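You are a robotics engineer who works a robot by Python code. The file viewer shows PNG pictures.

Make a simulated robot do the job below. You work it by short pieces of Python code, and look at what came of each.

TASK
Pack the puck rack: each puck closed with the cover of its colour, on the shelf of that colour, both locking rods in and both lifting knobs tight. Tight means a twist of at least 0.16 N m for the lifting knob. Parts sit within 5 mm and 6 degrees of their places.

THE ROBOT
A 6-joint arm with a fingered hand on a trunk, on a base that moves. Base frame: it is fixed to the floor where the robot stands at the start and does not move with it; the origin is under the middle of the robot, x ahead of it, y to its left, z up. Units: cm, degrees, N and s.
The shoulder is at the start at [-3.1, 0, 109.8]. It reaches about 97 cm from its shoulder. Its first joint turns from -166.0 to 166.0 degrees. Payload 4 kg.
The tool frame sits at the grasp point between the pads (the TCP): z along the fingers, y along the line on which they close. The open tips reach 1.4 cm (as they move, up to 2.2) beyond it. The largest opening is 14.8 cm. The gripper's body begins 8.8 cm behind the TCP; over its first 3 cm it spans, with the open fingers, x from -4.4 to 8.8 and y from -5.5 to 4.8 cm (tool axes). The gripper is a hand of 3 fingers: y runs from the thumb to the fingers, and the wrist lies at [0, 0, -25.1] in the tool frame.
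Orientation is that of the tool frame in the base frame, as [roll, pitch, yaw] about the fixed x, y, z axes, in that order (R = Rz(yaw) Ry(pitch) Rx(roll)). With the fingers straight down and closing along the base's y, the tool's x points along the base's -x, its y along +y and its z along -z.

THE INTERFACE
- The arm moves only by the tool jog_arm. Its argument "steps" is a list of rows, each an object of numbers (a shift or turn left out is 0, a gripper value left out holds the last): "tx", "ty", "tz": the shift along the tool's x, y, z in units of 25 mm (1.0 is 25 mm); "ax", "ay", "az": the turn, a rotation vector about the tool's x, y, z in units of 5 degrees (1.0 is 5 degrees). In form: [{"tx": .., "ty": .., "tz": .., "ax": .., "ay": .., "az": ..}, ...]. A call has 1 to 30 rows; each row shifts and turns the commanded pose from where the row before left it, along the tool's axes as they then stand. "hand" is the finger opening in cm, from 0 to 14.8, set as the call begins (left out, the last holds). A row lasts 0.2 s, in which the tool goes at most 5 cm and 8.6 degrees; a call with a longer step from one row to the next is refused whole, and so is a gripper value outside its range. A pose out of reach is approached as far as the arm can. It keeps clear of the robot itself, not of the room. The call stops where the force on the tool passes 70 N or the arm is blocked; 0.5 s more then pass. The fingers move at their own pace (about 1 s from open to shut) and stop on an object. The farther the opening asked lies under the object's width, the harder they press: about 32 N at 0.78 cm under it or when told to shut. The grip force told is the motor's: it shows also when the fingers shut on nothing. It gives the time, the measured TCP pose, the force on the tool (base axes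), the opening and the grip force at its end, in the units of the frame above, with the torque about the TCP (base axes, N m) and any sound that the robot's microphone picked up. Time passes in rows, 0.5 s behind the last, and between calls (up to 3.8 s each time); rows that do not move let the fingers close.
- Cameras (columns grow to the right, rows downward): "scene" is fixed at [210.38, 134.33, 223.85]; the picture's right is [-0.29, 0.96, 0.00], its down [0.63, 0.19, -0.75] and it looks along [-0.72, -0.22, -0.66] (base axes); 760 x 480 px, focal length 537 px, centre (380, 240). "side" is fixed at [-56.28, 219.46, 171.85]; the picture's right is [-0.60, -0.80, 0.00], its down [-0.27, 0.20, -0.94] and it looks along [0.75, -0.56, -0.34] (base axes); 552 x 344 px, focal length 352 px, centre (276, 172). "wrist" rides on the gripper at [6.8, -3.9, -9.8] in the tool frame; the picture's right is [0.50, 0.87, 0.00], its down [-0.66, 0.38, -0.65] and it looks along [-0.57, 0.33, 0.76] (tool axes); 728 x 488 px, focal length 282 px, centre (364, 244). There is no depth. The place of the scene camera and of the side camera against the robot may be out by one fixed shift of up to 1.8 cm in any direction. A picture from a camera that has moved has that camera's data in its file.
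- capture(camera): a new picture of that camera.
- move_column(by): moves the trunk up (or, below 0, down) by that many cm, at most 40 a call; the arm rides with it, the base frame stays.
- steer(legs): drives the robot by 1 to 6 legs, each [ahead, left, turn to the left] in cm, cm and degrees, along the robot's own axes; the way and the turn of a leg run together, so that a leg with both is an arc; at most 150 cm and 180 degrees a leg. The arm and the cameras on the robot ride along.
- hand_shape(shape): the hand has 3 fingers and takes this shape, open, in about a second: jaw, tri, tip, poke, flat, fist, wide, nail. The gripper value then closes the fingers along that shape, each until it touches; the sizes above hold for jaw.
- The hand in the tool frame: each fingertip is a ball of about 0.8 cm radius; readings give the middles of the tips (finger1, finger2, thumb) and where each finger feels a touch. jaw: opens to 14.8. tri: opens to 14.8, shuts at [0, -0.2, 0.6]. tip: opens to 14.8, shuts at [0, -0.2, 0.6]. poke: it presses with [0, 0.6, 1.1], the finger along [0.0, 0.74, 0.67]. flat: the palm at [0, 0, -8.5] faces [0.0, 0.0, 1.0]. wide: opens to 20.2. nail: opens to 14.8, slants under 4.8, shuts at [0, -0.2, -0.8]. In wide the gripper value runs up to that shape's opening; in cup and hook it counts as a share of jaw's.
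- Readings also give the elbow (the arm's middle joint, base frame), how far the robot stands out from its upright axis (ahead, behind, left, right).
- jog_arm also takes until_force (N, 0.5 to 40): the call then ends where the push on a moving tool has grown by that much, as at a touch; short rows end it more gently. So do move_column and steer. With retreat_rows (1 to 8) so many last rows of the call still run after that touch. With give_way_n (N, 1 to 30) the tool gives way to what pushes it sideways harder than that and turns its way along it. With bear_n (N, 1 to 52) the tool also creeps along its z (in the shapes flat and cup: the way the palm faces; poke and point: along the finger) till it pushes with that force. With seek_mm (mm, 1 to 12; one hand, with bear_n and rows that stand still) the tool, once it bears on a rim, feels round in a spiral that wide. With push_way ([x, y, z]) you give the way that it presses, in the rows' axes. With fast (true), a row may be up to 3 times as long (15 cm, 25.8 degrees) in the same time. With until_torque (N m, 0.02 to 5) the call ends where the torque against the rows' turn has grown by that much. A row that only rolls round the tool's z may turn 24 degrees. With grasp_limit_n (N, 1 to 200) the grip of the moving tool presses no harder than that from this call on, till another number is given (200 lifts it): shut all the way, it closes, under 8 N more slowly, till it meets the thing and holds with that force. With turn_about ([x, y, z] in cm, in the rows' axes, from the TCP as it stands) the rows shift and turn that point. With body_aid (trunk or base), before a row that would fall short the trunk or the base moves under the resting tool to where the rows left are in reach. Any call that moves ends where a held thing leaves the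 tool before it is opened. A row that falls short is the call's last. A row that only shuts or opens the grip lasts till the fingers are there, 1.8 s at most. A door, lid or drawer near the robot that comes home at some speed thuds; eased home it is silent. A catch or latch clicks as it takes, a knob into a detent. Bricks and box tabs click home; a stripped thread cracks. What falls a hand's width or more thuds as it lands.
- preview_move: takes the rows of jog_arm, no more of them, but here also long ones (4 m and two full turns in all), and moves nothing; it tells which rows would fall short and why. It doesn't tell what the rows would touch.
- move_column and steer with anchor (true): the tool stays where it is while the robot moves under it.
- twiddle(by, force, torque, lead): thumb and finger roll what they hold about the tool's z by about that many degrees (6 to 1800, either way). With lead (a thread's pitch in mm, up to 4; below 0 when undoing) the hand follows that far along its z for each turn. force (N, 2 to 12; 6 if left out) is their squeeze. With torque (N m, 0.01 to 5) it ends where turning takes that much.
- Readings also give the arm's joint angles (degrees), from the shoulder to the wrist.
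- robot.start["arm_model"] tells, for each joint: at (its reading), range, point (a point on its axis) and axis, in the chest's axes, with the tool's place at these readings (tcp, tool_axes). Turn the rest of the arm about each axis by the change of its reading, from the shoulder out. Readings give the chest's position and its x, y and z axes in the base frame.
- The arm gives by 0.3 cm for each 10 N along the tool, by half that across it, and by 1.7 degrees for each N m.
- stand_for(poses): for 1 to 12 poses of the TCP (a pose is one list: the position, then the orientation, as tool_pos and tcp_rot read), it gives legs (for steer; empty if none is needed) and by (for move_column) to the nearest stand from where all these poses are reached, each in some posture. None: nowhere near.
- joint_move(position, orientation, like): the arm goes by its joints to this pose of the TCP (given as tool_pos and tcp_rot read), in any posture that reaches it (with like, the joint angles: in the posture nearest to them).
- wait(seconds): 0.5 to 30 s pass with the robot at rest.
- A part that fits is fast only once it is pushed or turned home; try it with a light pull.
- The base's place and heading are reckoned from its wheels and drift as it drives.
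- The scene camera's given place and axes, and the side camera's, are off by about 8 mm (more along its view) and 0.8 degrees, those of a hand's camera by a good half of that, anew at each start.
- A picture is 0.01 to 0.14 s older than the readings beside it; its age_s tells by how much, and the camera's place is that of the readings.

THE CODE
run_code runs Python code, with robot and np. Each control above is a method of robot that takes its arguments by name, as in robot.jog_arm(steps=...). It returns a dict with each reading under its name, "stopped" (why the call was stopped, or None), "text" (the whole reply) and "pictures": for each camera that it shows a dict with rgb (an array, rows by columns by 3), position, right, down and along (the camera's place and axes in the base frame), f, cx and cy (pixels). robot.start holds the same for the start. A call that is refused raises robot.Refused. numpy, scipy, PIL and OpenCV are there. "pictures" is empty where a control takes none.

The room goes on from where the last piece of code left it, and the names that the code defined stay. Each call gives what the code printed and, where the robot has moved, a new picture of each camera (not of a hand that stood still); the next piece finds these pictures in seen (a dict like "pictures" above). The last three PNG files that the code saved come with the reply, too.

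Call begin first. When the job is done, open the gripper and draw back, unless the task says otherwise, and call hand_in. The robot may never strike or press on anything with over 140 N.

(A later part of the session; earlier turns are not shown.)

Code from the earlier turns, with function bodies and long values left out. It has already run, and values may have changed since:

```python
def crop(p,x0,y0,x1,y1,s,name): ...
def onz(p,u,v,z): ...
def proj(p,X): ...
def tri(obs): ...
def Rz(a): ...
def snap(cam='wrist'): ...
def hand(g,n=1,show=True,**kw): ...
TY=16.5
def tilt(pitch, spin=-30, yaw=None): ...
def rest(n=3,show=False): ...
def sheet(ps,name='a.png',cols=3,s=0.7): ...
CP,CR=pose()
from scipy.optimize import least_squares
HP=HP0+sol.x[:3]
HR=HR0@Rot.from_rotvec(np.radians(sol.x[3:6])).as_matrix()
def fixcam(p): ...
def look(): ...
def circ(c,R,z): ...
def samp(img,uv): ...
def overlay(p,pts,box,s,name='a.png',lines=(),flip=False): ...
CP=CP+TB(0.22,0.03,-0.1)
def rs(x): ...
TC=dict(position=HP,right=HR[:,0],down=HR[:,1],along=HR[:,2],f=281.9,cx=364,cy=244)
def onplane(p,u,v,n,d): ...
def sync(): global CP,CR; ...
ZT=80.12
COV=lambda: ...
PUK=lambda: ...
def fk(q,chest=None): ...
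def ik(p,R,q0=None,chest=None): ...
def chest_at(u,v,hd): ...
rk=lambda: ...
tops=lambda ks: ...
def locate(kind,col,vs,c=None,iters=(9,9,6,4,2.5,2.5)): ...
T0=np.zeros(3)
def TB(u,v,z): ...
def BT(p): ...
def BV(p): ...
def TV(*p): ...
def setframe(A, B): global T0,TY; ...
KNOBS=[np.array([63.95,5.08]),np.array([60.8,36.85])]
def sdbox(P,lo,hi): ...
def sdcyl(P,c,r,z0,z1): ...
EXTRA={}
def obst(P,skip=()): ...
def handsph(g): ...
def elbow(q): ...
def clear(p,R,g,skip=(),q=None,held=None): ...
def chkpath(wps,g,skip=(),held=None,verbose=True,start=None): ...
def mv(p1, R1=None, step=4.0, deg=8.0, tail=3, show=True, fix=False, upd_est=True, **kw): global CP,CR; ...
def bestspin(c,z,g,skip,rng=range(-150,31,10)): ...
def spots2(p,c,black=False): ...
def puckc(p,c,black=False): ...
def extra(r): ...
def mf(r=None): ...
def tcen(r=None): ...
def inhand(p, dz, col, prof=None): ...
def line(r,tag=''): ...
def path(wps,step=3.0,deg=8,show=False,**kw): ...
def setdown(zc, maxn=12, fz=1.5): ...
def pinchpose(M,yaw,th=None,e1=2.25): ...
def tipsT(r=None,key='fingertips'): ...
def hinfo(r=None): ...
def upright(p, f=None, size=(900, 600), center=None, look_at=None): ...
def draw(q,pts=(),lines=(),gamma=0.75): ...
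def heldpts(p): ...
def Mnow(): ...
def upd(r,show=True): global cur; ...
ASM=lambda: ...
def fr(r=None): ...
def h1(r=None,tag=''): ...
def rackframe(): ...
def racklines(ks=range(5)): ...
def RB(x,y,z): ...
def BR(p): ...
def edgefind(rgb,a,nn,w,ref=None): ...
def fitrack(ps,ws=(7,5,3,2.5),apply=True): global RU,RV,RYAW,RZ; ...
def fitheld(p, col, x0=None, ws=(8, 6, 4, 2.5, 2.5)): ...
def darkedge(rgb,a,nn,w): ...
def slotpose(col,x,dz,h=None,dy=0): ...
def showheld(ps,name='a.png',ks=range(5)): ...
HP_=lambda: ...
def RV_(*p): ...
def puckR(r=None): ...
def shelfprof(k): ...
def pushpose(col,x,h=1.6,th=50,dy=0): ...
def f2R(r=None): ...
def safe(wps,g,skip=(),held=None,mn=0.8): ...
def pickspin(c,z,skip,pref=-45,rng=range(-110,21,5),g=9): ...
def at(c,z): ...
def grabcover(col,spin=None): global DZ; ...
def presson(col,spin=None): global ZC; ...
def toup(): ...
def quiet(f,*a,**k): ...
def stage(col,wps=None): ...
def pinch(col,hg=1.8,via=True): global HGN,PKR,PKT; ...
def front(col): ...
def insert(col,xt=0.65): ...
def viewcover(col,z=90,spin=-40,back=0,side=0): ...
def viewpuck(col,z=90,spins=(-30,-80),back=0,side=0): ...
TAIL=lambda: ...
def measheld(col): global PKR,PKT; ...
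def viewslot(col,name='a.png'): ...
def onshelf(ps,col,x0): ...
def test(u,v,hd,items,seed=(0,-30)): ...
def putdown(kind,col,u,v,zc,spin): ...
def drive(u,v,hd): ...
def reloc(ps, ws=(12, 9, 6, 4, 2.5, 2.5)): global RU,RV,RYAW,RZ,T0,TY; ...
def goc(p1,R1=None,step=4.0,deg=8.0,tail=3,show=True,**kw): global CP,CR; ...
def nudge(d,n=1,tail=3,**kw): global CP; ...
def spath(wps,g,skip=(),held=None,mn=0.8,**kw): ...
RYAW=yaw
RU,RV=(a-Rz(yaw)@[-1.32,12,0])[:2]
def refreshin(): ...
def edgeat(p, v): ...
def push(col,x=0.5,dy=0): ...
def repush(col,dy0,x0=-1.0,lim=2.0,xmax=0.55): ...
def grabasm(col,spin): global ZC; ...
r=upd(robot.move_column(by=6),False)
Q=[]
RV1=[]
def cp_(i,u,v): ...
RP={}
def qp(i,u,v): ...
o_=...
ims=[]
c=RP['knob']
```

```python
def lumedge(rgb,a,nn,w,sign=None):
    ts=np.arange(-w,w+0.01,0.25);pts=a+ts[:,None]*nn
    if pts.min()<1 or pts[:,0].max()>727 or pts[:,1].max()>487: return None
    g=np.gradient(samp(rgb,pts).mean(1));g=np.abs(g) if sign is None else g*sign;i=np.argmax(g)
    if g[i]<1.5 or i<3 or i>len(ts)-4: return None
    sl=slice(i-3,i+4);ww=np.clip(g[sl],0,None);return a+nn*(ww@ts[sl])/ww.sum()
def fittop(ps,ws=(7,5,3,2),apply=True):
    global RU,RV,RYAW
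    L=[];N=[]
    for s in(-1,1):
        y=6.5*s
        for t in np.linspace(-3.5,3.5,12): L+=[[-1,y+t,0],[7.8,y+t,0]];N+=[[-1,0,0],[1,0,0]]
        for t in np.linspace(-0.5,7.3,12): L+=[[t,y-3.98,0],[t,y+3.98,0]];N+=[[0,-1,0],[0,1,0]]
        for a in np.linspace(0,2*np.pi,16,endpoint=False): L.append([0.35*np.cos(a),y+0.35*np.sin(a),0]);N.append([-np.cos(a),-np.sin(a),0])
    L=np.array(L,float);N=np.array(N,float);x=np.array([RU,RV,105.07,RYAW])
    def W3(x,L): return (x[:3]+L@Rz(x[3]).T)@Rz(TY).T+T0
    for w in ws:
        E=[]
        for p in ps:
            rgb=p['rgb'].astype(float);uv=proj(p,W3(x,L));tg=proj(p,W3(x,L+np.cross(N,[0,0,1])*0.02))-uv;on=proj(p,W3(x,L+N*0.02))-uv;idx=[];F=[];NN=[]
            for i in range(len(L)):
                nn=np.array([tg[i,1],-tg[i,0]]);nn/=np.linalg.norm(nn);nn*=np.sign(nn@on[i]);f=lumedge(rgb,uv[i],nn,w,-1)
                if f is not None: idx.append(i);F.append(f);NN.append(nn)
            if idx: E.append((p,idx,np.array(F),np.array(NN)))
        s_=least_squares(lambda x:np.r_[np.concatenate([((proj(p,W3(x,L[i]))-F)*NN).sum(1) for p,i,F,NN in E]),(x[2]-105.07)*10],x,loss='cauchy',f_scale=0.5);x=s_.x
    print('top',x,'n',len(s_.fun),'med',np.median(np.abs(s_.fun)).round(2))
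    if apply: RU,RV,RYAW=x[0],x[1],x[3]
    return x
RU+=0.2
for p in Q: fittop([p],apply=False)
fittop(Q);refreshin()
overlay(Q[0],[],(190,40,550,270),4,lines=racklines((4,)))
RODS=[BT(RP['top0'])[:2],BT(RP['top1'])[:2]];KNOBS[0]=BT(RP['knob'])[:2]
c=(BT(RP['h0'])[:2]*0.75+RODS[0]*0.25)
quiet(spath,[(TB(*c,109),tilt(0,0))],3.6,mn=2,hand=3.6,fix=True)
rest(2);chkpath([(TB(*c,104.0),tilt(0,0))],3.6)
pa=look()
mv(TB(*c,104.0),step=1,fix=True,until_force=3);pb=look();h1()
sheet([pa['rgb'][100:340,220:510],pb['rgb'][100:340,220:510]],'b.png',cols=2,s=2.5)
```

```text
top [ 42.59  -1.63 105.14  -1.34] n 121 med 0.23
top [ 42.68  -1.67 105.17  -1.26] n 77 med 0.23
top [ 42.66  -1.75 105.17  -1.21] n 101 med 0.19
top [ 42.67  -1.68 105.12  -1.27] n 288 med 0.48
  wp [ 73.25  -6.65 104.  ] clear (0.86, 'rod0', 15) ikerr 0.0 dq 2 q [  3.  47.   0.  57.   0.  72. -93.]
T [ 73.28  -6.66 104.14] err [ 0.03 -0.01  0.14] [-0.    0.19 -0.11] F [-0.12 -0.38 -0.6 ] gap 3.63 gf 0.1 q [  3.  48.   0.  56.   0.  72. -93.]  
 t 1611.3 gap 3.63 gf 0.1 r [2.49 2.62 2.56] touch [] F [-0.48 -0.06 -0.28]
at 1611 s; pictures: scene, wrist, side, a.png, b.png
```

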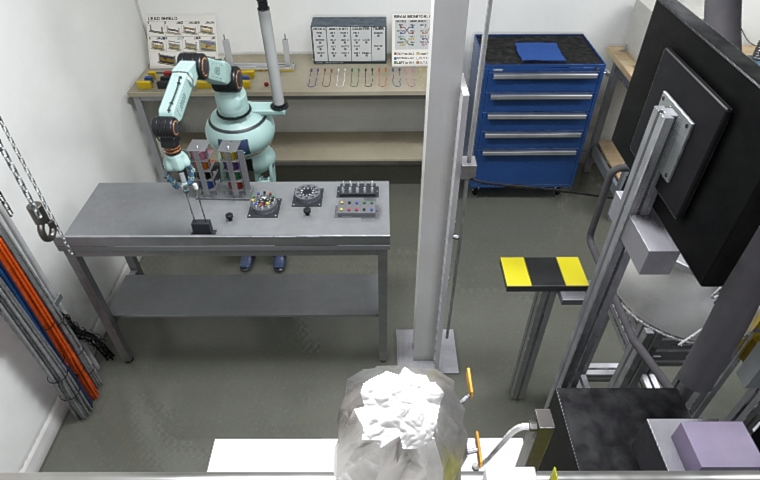

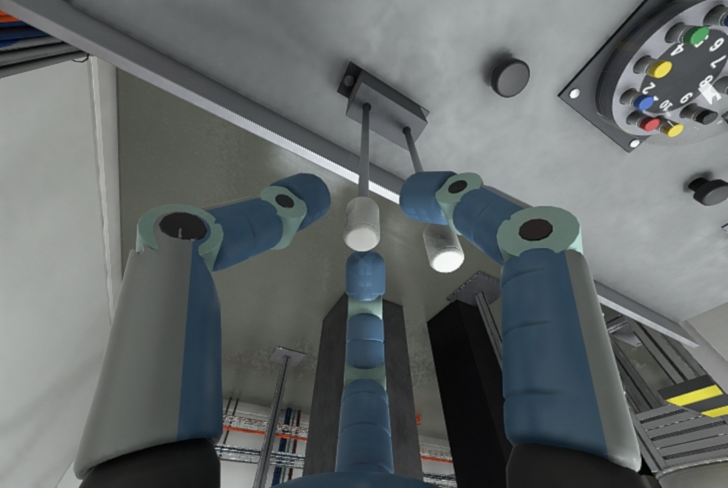

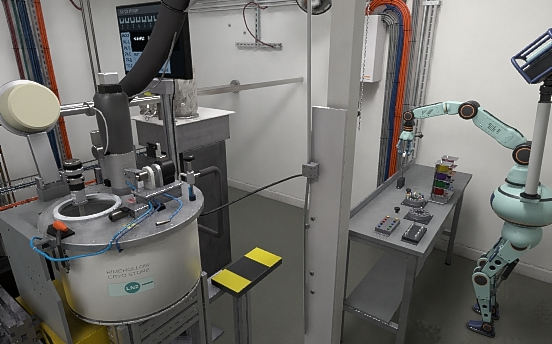

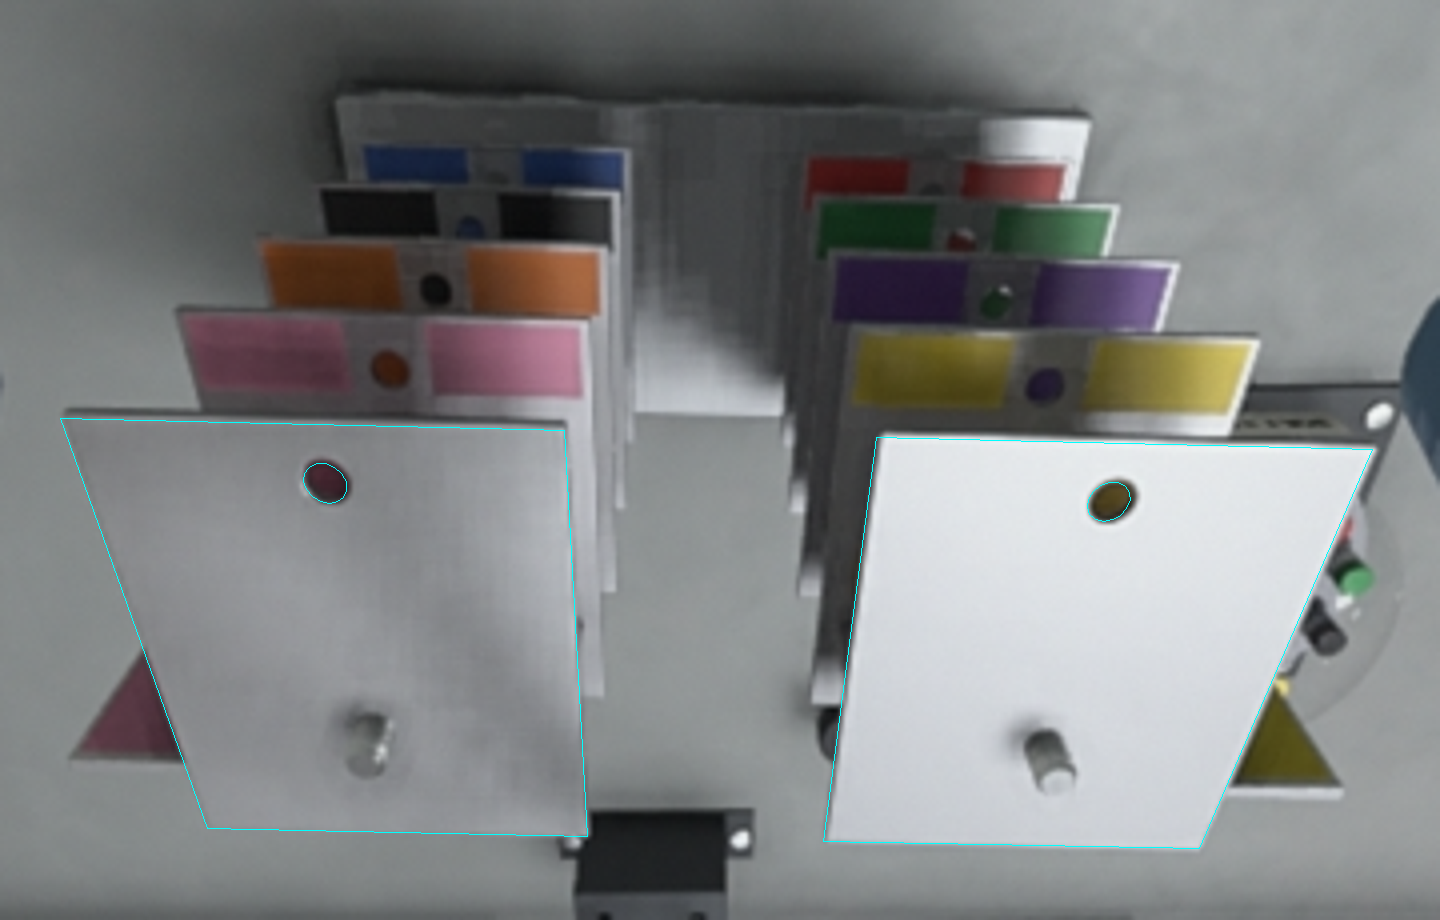

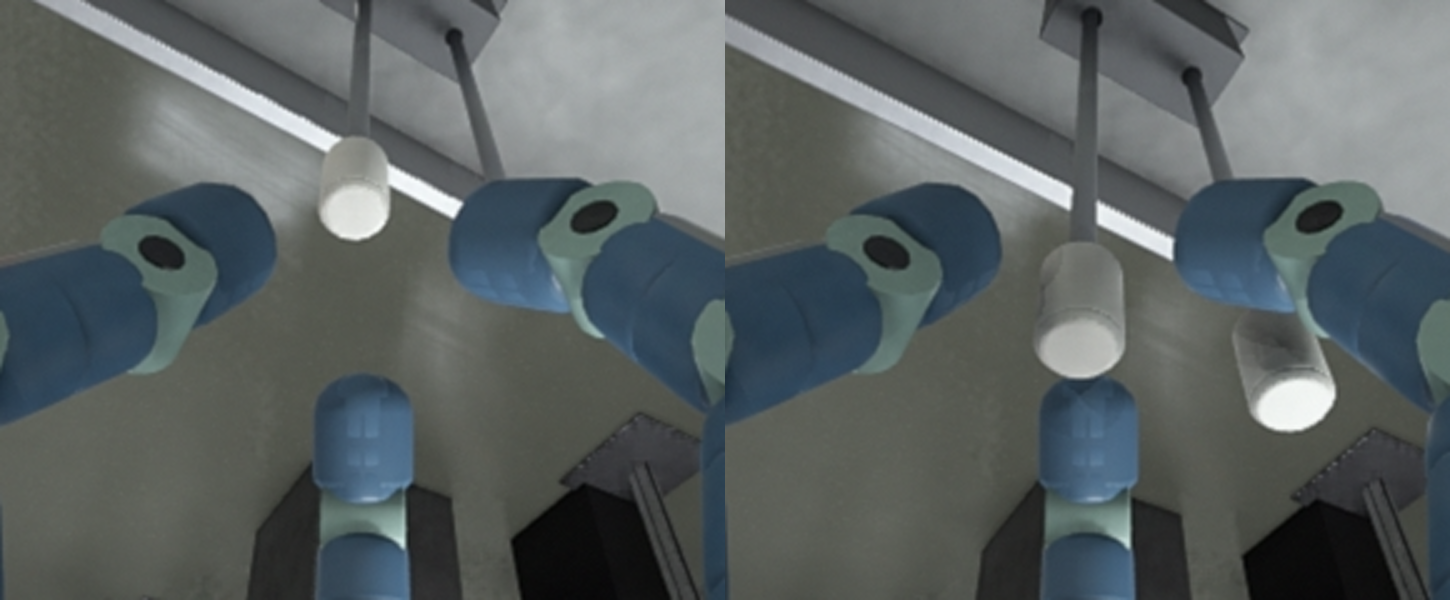

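```python
nudge([0,0,-0.2])
r=hand(0.3,n=5,show=False,grasp_limit_n=18);h1();print(r['fingertips'],r.get('touch'))
ZG=r['tool_pos'][2];pa=look()
for d in (1,2,2,2):
    r=nudge([0,0,d],n=4,until_force=6);print(BT(r['tool_pos']),end='');h1()
    if r['stopped']: break
pb=look()
sheet([pa['rgb'][40:340,220:510],pb['rgb'][40:340,220:510]],'b.png',cols=2,s=2.5)
```

```text
t 1614.4 gap 1.13 gf 17.9 r [1.41 1.19 1.26] touch [1, 1, 1] F [0.03 0.14 0.01]  
[[1.22, 0.7, 0.62], [-1.03, 0.6, 0.45], [-0.06, -1.26, 0.57]] [[0.87, 0.39, 0.61], [-0.6, 0.43, 0.52], [0.06, -0.79, 0.44]]
[ 73.32  -6.53 104.94] t 1616.0 gap 1.2 gf 17.7 r [1.41 1.19 1.26] touch [1, 1, 1] F [-0.35 -0.31 -0.62]  
[ 73.41  -6.58 106.89] t 1617.6 gap 1.2 gf 17.7 r [1.41 1.19 1.26] touch [1, 1, 1] F [ 0.26  0.46 -0.35]  
[ 73.11  -6.36 108.8 ] t 1619.2 gap 1.21 gf 18.2 r [1.42 1.19 1.26] touch [1, 1, 1] F [-0.08  0.05 -0.57]  
[ 73.26  -6.6  110.91] t 1620.8 gap 1.22 gf 18.2 r [1.42 1.19 1.26] touch [1, 1, 1] F [-0.07 -0.23 -0.53]
at 1621 s; pictures: scene, wrist, side, b.png
```

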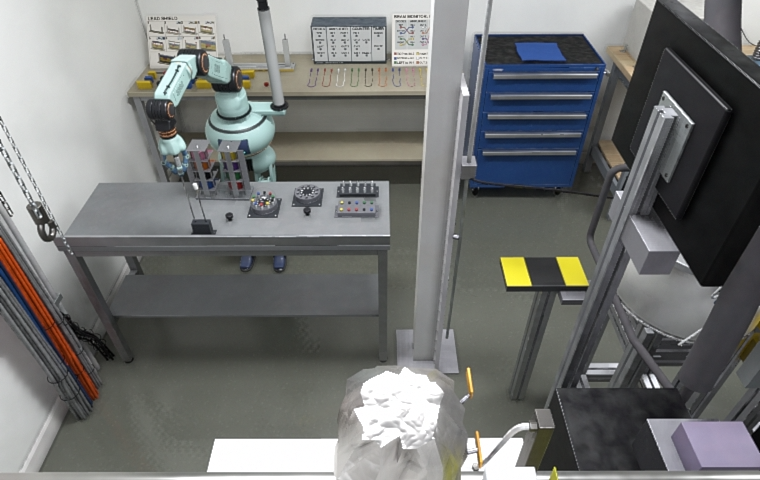

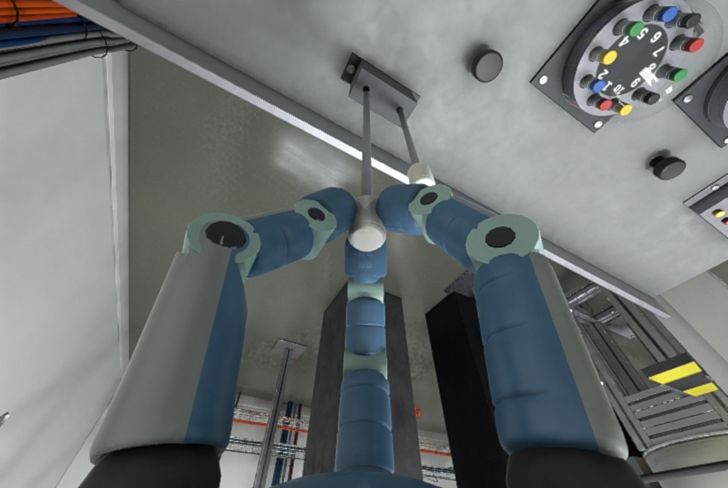

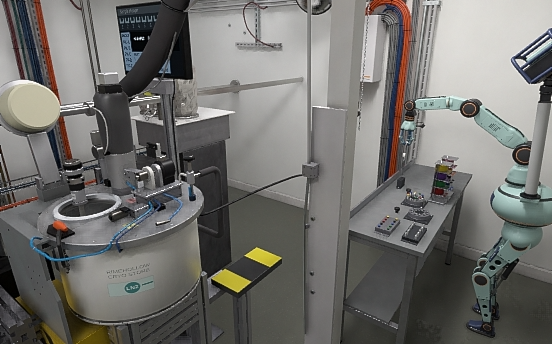

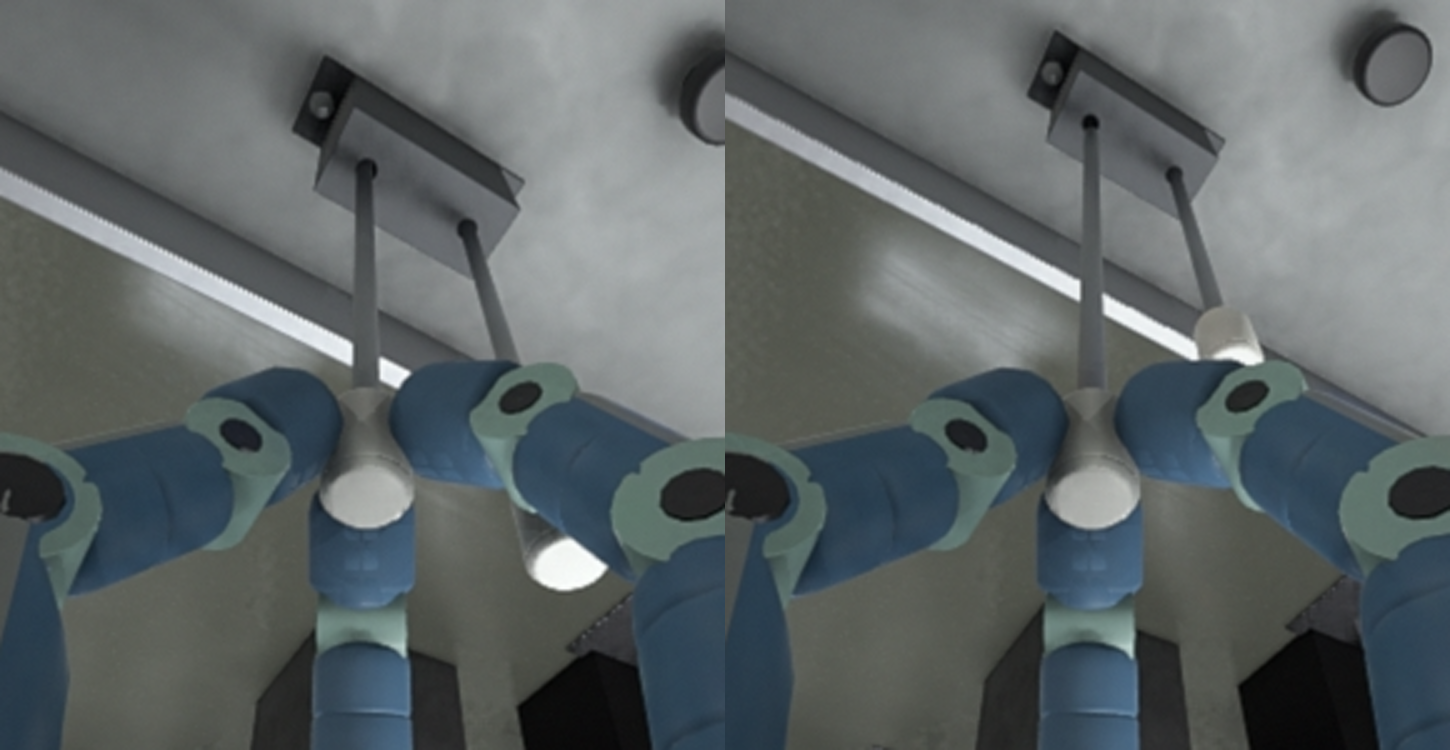

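```python
print(RODS, KNOBS, EXTRA)
print(BT(CP), CR)
print(TC,HP,HR)
print({k:np.round(BT(v),2) for k,v in RP.items()})
```

```text
[array([73.55, -6.7 ]), array([72.69, -2.61])] [array([64.82,  4.8 ]), array([60.8 , 36.85])] {'in purple': (array([47.21,  4.72,  0.  ]), 3.35, 95.05, 99.05), 'in red': (array([47.21,  4.72,  0.  ]), 3.35, 85.03, 89.03), 'in green': (array([47.21,  4.72,  0.  ]), 3.35, 90.04, 94.04), 'in black': (array([46.92, -8.27,  0.  ]), 3.35, 90.04, 94.04), 'in blue': (array([46.92, -8.27,  0.  ]), 3.35, 85.03, 89.03), 'dome': (array([57.1, 17.7]), 5.8, 80, 89), 'in orange': (array([46.92, -8.27,  0.  ]), 3.35, 95.05, 99.05), 'in pink': (array([46.92, -8.27,  0.  ]), 3.35, 100.06, 104.06), 'in yellow': (array([47.21,  4.72,  0.  ]), 3.35, 100.06, 104.06)}
[ 73.27  -6.65 110.88] [[-0.96 -0.29  0.  ]
 [-0.29  0.96  0.  ]
 [-0.    0.   -1.  ]]
{'position': array([ 6.7 , -3.88, -9.66]), 'right': array([0.5 , 0.87, 0.  ]), 'down': array([-0.65,  0.38, -0.66]), 'along': array([-0.57,  0.33,  0.75]), 'f': 281.9, 'cx': 364, 'cy': 244} [ 6.7  -3.88 -9.66] [[ 0.5  -0.65 -0.57]
 [ 0.87  0.38  0.33]
 [ 0.   -0.66  0.75]]
{'top0': array([ 73.55,  -6.7 , 104.36]), 'top1': array([ 72.69,  -2.61, 104.4 ]), 'h0': array([73.15, -6.63, 85.94]), 'h1': array([73.1 , -2.19, 85.85]), 'knob': array([64.82,  4.8 , 82.78]), 'holeR': array([ 42.56,  -8.18, 105.04]), 'holeL': array([ 42.88,   4.97, 104.84]), 'studR': array([ 47.84,  -8.37, 105.66]), 'studL': array([ 47.98,   4.77, 105.93])}
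at 1621 s; pictures: none, as the robot has not moved
```

```python
r=nudge(np.array([0,0,3.0]),n=3); line(r)
```

```text
 cmd [ 73.27  -6.65 113.88] pos [ 73.22  -6.55 113.85] F [ 0.14 -0.26 -0.23] T [ 0.02  0.01 -0.03] gap 1.22 gf 17.5
at 1622 s; pictures: scene, wrist, side
```

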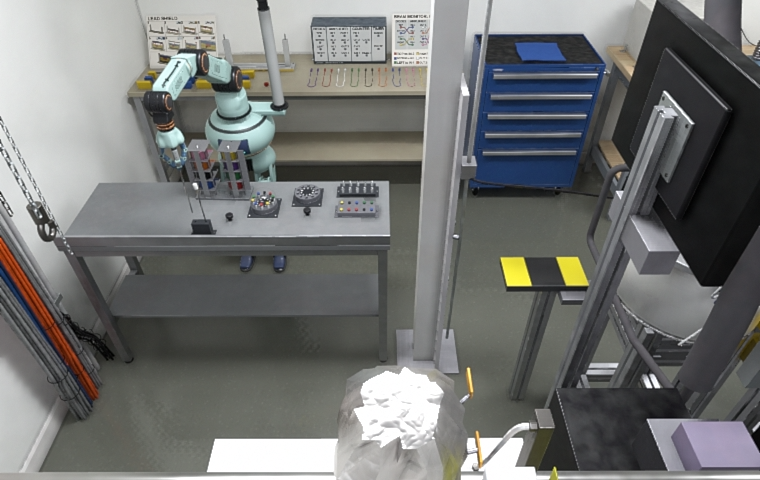

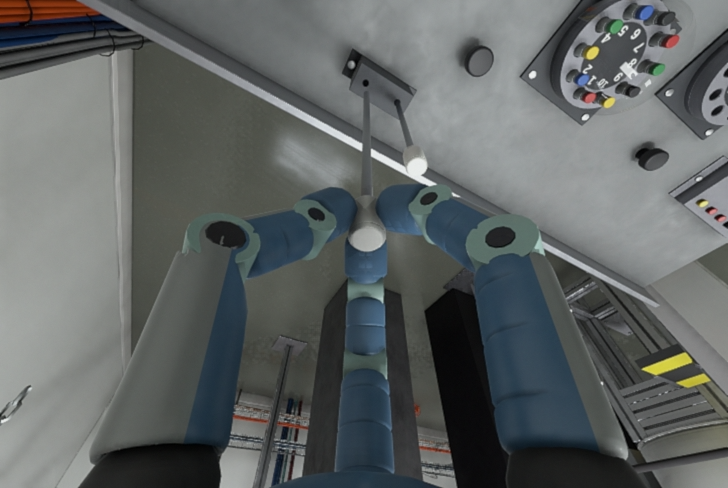

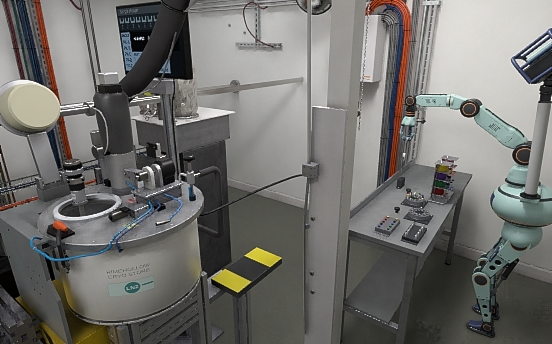

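```python
p=look(); PA=p
crop(p,326,50,406,130,10,'a.png')
s=snap('scene'); SA=s
crop(s,160,140,240,240,9,'b.png')
sd=snap('side'); crop(sd,385,120,445,200,10,'c.png')
print(BT(p['position']))
for L in (22,23,24,25):
    X=CP+np.array([0,0,-L]); print(L,proj(p,X),proj(s,X),proj(sd,X))
print(proj(p,RP['h0']))
```

```text
[ 66.57 -10.5  123.46]
22 [365.17  97.58] [190.33 213.43] [402.85 170.76]
23 [365.17  95.03] [190.92 215.41] [402.67 172.14]
24 [365.18  92.61] [191.51 217.38] [402.49 173.52]
25 [365.18  90.3 ] [192.09 219.33] [402.32 174.9 ]
[365.89  83.25]
at 1622 s; pictures: a.png, b.png, c.png
```

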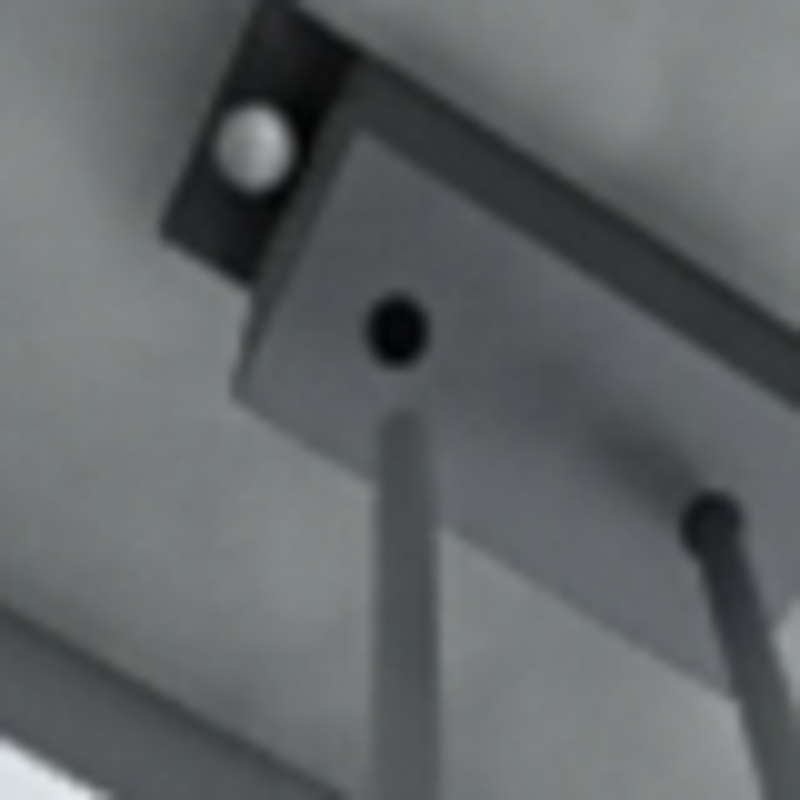

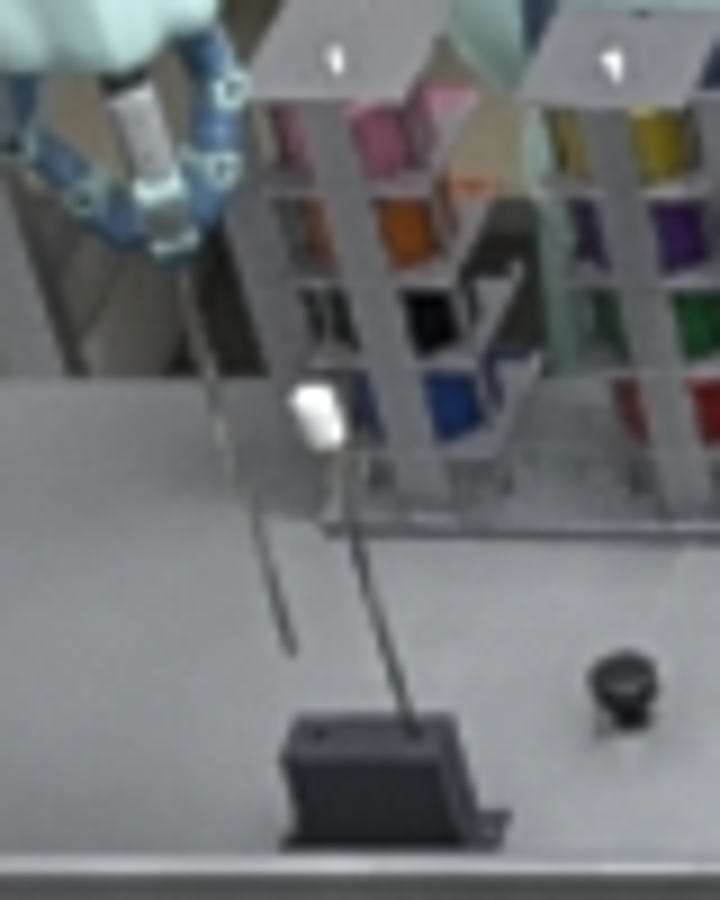

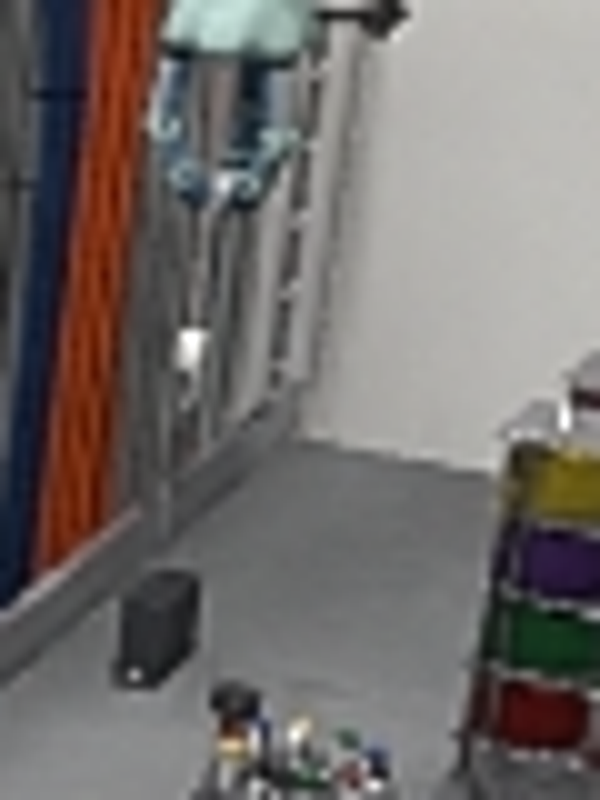

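```python
print(proj(s,RP['h0']))
RODS[0]=np.array([150.,-60.])
LROD=23.5
HELD=np.array([[0,0,z,0.3] for z in np.linspace(2,LROD-0.3,23)])
R0=tilt(0,0)
hR=RB(0,-6.5,0);print(BT(hR))
hR=np.array([hR[0],hR[1],105.07])
wps=[(TB(68,-7.5,120),R0),(TB(58,-8.2,131.5),R0),(hR+[0,0,LROD+2.9],R0)]
o=chkpath(wps,1.2,held=HELD)
o=chkpath([(hR+[0,0,z],R0) for z in (20,15,10,5,2)],1.2,start=(wps[-1][0],R0,o[-1][2]))
print(robot.start['arm_model'])
```

```text
[193.92 224.83]
[42.52 -8.18  0.  ]
  wp [ 68.   -7.5 120. ] clear (3.24, 'rod1', 84) ikerr 0.0 dq 3 q [  4.  33.   0.  56.   0.  86. -95.]
  wp [ 58.   -8.2 131.5] clear (6.75, 'rod1', 84) ikerr 0.0 dq 3 q [  6.  16.   0.  65.   0.  94. -96.]
  wp [ 42.52  -8.18 131.47] clear (1.8, 'rack', 84) ikerr 0.0 dq 5 q [   9.   -9.    0.   97.    1.   88. -100.]
  wp [ 42.52  -8.18 125.07] clear (17.82, 'rack', 15) ikerr 0.0 dq 3 q [   9.   -9.    0.  107.    1.   77. -100.]
  wp [ 42.52  -8.18 120.07] clear (12.95, 'rack', 15) ikerr 0.0 dq 3 q [   9.   -8.    0.  114.    1.   69. -100.]
  wp [ 42.52  -8.18 115.07] clear (8.23, 'rack', 15) ikerr 0.0 dq 3 q [   9.   -5.    0.  120.    1.   61. -100.]
  wp [ 42.52  -8.18 110.07] clear (3.58, 'shelf', 15) ikerr 0.0 dq 3 q [   9.   -1.    0.  125.    1.   52. -100.]
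  wp [ 42.52  -8.18 107.07] clear (0.58, 'shelf', 15) ikerr 0.0 dq 3 q [   9.    2.    0.  128.    1.   46. -100.]
{'at': [27.29, -8.85, 0.0, 108.48, 4.24, 72.52, -118.28], 'range': [[-164.0, 164.0], [-84.0, 118.0], [0.0, 0.0], [2.0, 147.0], [-164.0, 164.0], [-115.0, 115.0], [-172.0, 172.0]], 'point': [[3.0, 0.0, -16.75], [3.0, 0.0, 0.0], [1.46, 0.79, 11.1], [1.22, 0.92, 37.58], [11.47, -4.37, 39.48], [32.06, -15.0, 35.55], [33.14, -15.0, 28.63]], 'axis': [[0.0, 0.0, -1.0], [0.4585, 0.8887, 0.0], [0.0, 0.0, 0.0], [0.4585, 0.8887, 0.0], [0.8762, -0.4521, -0.1672], [0.4683, 0.8806, 0.0729], [0.1542, -0.0002, -0.988]], 'slides': [False, False, False, False, False, False, False], 'tcp': [35.93, -15.0, 10.78], 'tool_axes': [[-0.988, 0.0002, -0.1542], [0.0003, 1.0, -0.0001], [0.1542, -0.0002, -0.988]]}
at 1622 s; pictures: none, as the robot has not moved
```

```python
r=spath(wps,1.2,held=HELD,mn=1.0)
r=mv(wps[-1][0],R0,fix=True); line(r)
p=look();P1=p
def rodview(p,hole,name='a.png',s=12,h=36):
    c=proj(p,hole);x0,y0=int(c[0]-h),int(c[1]-h)
    ring=[hole+0.35*np.array([np.cos(a),np.sin(a),0]) for a in np.linspace(0,2*np.pi,12,endpoint=False)]
    overlay(p,ring,(x0,y0,x0+2*h,y0+2*h),s,name)
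    print('box',x0,y0,'s',s,'hole px',c)
rodview(p,hR)
x=fittop([p],apply=False)
```

```text
T [ 42.38  -8.05 131.68] err [-0.15  0.13  0.21] [ 0.    0.1  -0.03] F [-0.14  0.57 -0.5 ] gap 1.21 gf 18.4 q [  9.  -9.   0.  97.   1.  88. -99.]  {'touch': [[0.89, 0.38, 0.48], [-0.54, 0.45, 0.48], [0.01, -0.87, 0.51]]}
T [ 42.52  -8.17 131.45] err [-0.01  0.   -0.02] [ 0.    0.1  -0.03] F [-0.35 -1.15 -1.  ] gap 1.21 gf 18.0 q [  9.  -9.   0.  97.   1.  88. -99.]  {'touch': [[0.78, 0.37, 0.48], [-0.56, 0.39, 0.41], [0.09, -0.79, 0.47]]}
 cmd [ 42.52  -8.17 131.46] pos [ 42.52  -8.17 131.45] F [ 0.04 -0.19 -0.8 ] T [ 0.01 -0.   -0.02] gap 1.21 gf 18.0  
box 329 50 s 12 hole px [365.83  86.06]
top [ 42.6   -1.61 105.17  -1.2 ] n 116 med 0.24
at 1630 s; pictures: scene, wrist, side, a.png
```

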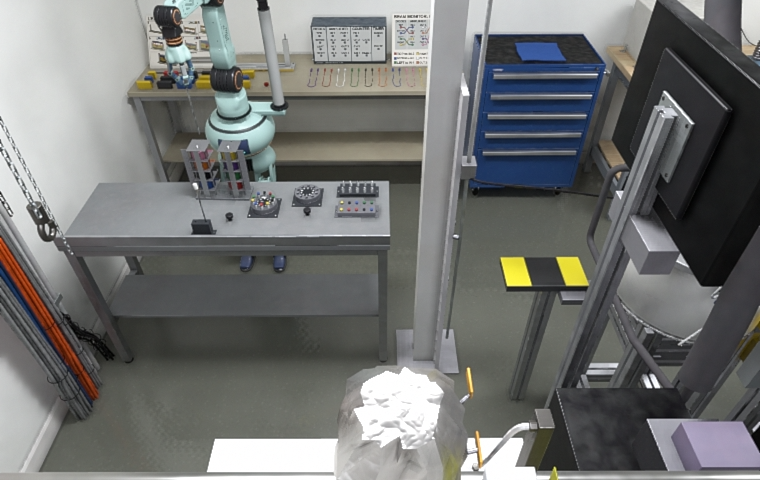

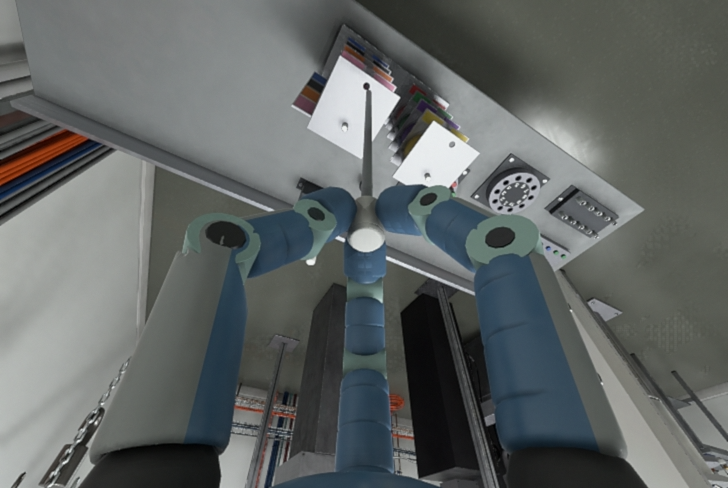

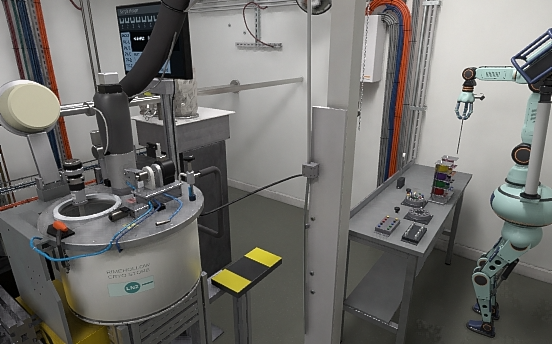

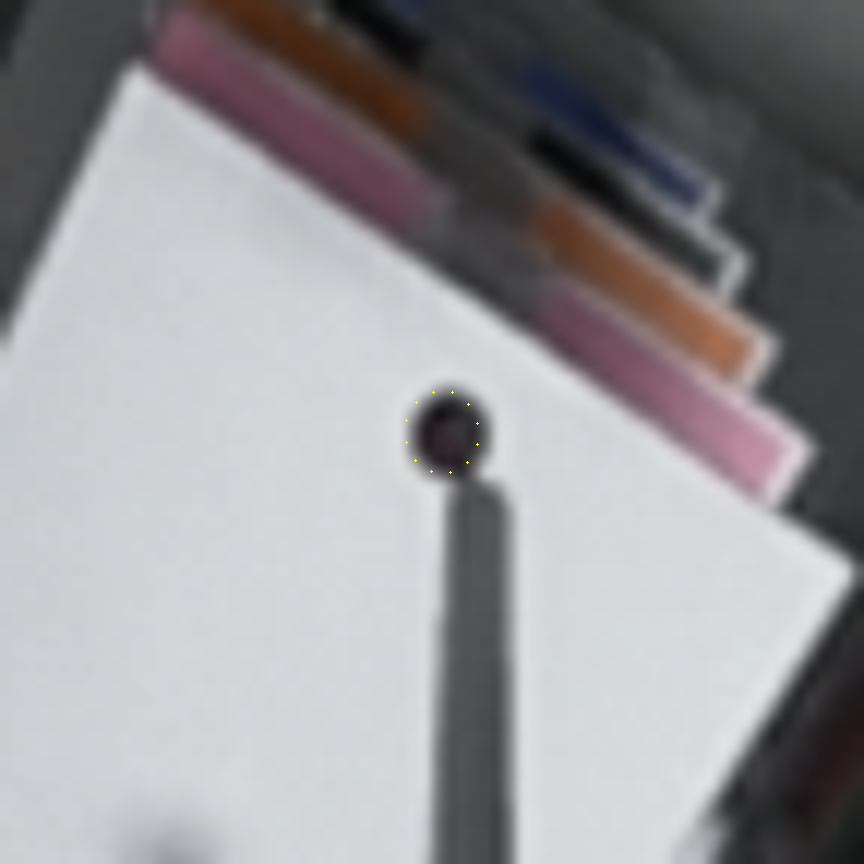

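```python
hole=onz(p,366.25,86.1,105.07);tip=onz(p,368.8,92.4,CP[2]-LROD)
print('hole',BT(hole),'tip',BT(tip),'tcp',BT(CP))
d=hole-tip;d[2]=-2.2
r=nudge(d,n=3,tail=4);line(r)
p=look();P2=p;rodview(p,hR)
```

```text
hole [ 42.5   -8.13 105.07] tip [ 42.36  -7.91 107.96] tcp [ 42.52  -8.17 131.46]
 cmd [ 42.66  -8.4  129.26] pos [ 42.84  -8.52 129.28] F [ 0.07 -0.06 -0.8 ] T [ 0.03 -0.02 -0.02] gap 1.18 gf 17.3  
box 332 54 s 12 hole px [368.96  90.35]
at 1632 s; pictures: scene, wrist, side, a.png
```

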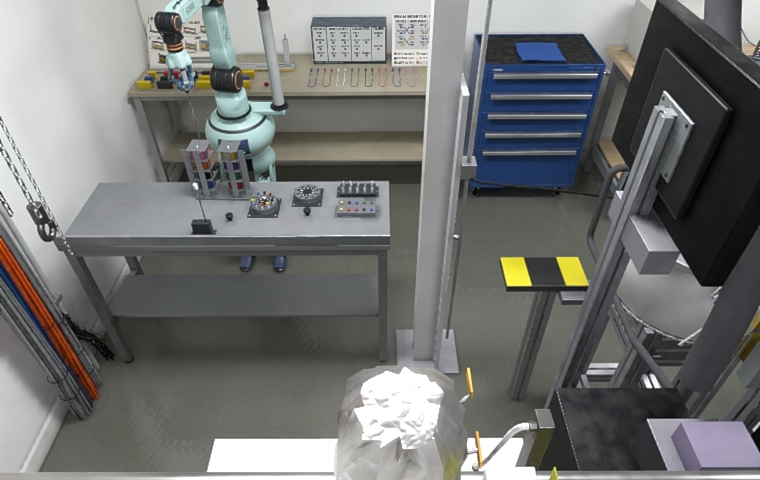

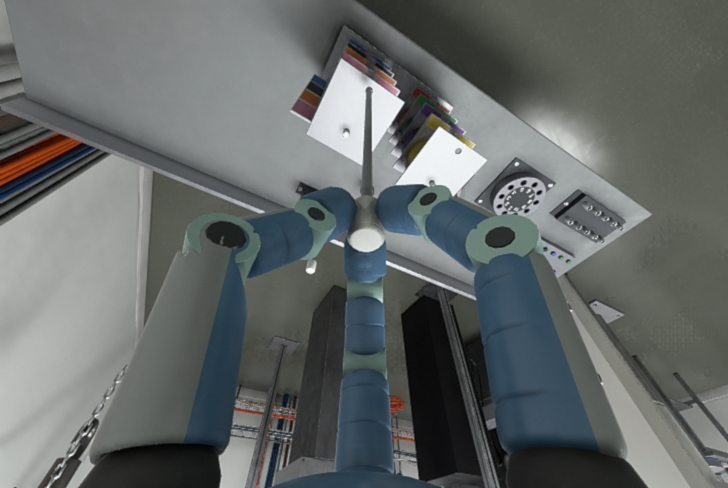

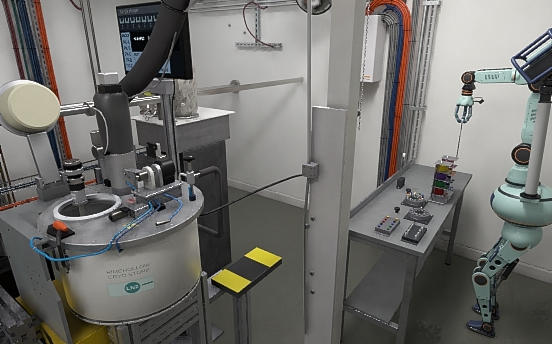

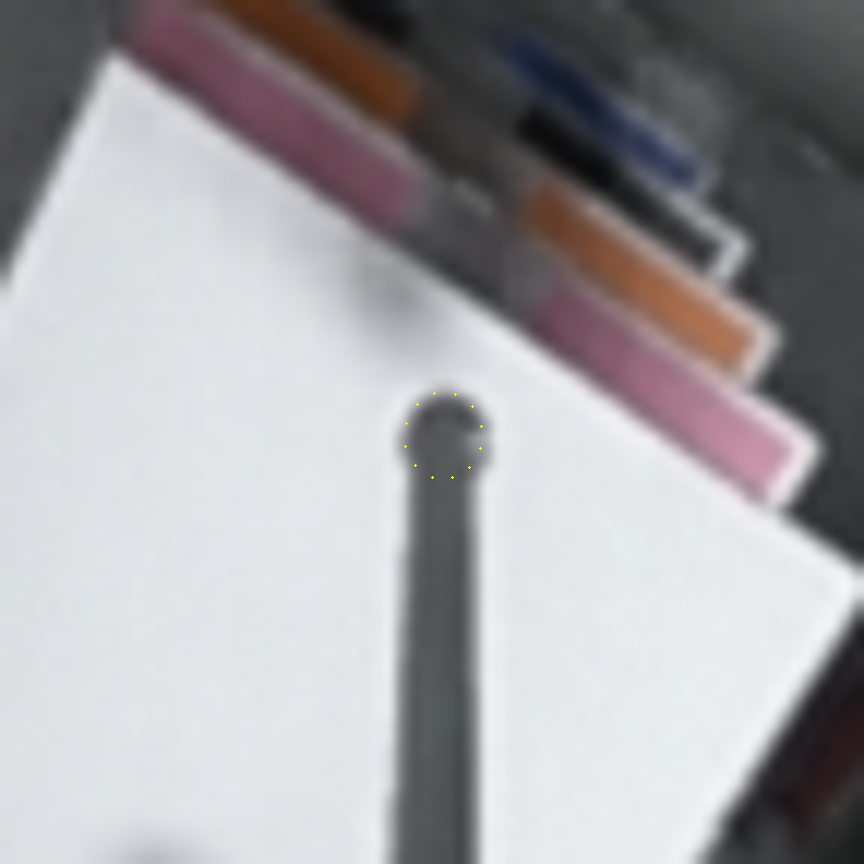

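```python
F0=mf(r).copy()
def down(dz,n,lim=1.8,lat=(0,0),show=True):
    for i in range(n):
        r=nudge(TV(lat[0]/n,lat[1]/n,-dz/n) if False else np.array([lat[0]/n,lat[1]/n,-dz/n]),n=1,tail=4)
        f=mf(r)-F0
        if show: print('z',round(CP[2],2),'pos',BT(r['tool_pos']),'dF',f.round(1),'gap',r['finger_gap'],r.get('heard',''),r['stopped'] or '')
        if f[2]>lim or np.hypot(f[0],f[1])>2.5 or r['stopped']: print('CONTACT');return r,False
    return r,True
r,ok=down(2.0,5)
p=look();P3=p;rodview(p,hR)
```

```text
z 128.86 pos [ 42.76  -8.51 128.92] dF [0.1 0.1 0.1] gap 1.18  
z 128.46 pos [ 42.7   -8.47 128.43] dF [-0.2  0.2  0.2] gap 1.18  
z 128.06 pos [ 42.66  -8.35 128.3 ] dF [-0.2 -0.   5. ] gap 1.19  
CONTACT
box 332 57 s 12 hole px [368.79  93.45]
at 1636 s; pictures: scene, wrist, side, a.png
```

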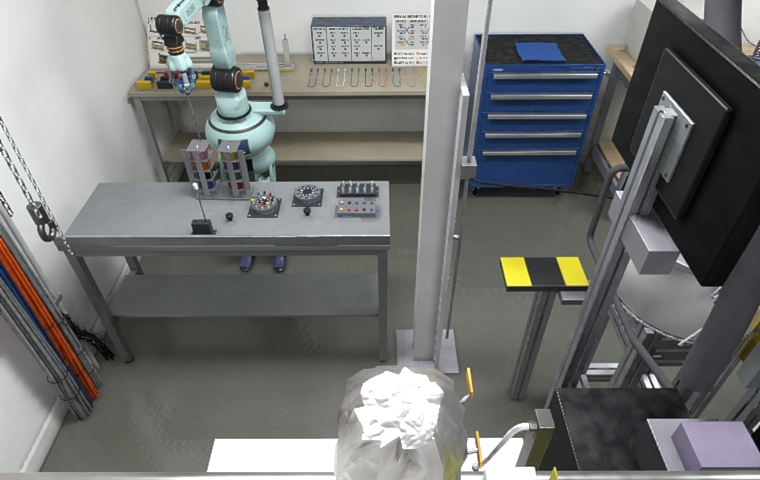

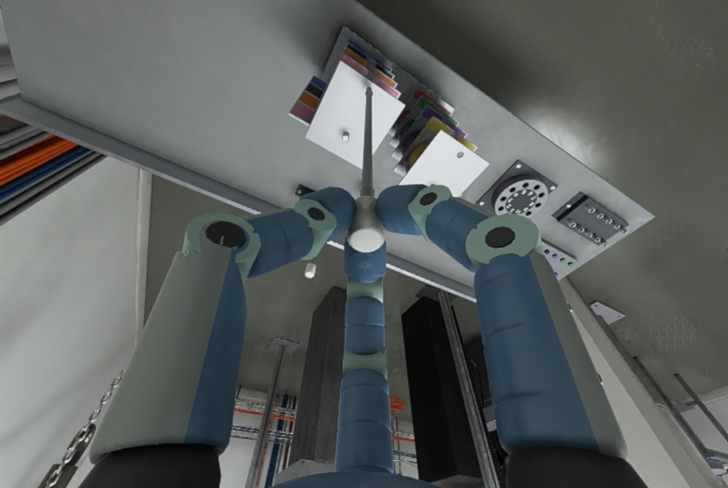

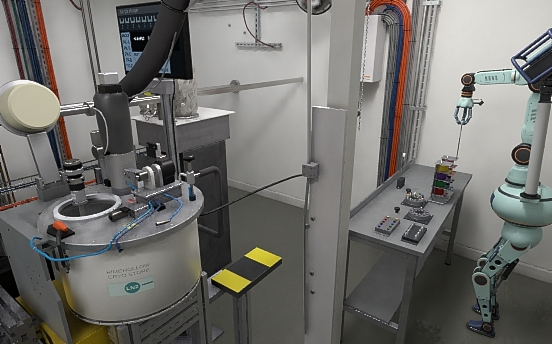

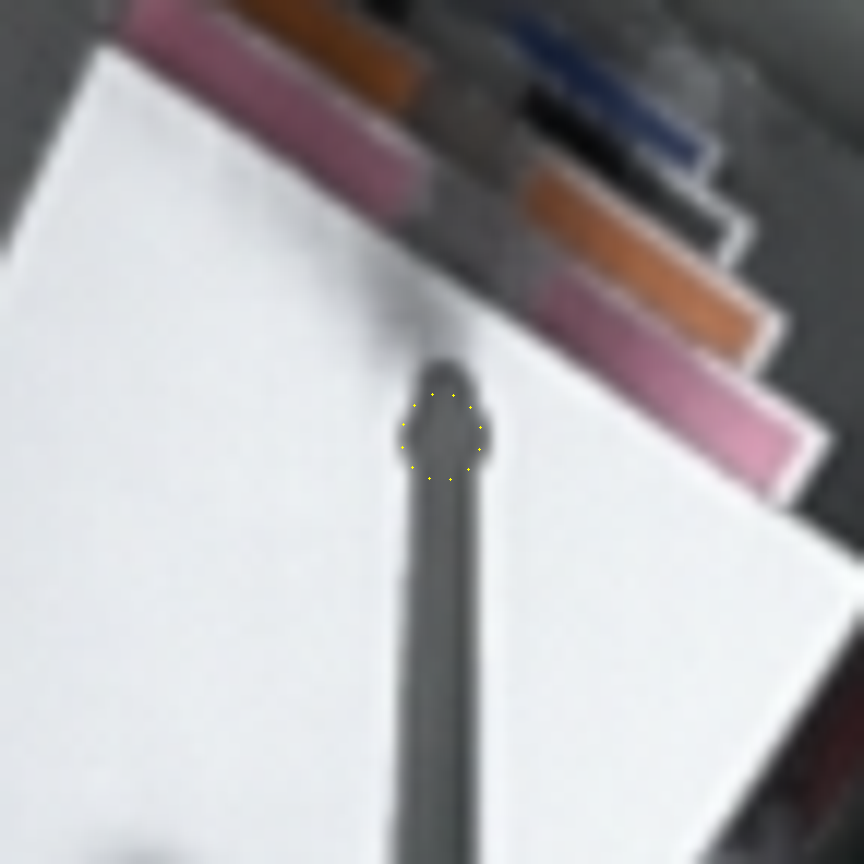

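```python
LROD=23.25
hole=onz(p,369.0,93.3,105.07);tip=onz(p,369.0,89.5,105.07);d=hole-tip;print(BV(d))
r=nudge(np.array([0,0,0.55]),n=1,tail=3);line(r)
r=nudge(d,n=2,tail=5);line(r)
p=look();P4=p;rodview(p,hR,h=24,s=18)
```

```text
[0.31 0.18 0.  ]
 cmd [ 42.66  -8.4  128.61] pos [ 42.8   -8.47 128.57] F [-0.12  0.04 -0.42] T [ 0.02 -0.01  0.01] gap 1.19 gf 17.7  
 cmd [ 42.98  -8.21 128.61] pos [ 43.14  -8.14 128.73] F [ 0.09  0.   -0.68] T [0.02 0.01 0.04] gap 1.19 gf 18.4  
box 344 64 s 18 hole px [368.57  88.18]
at 1639 s; pictures: scene, wrist, side, a.png
```

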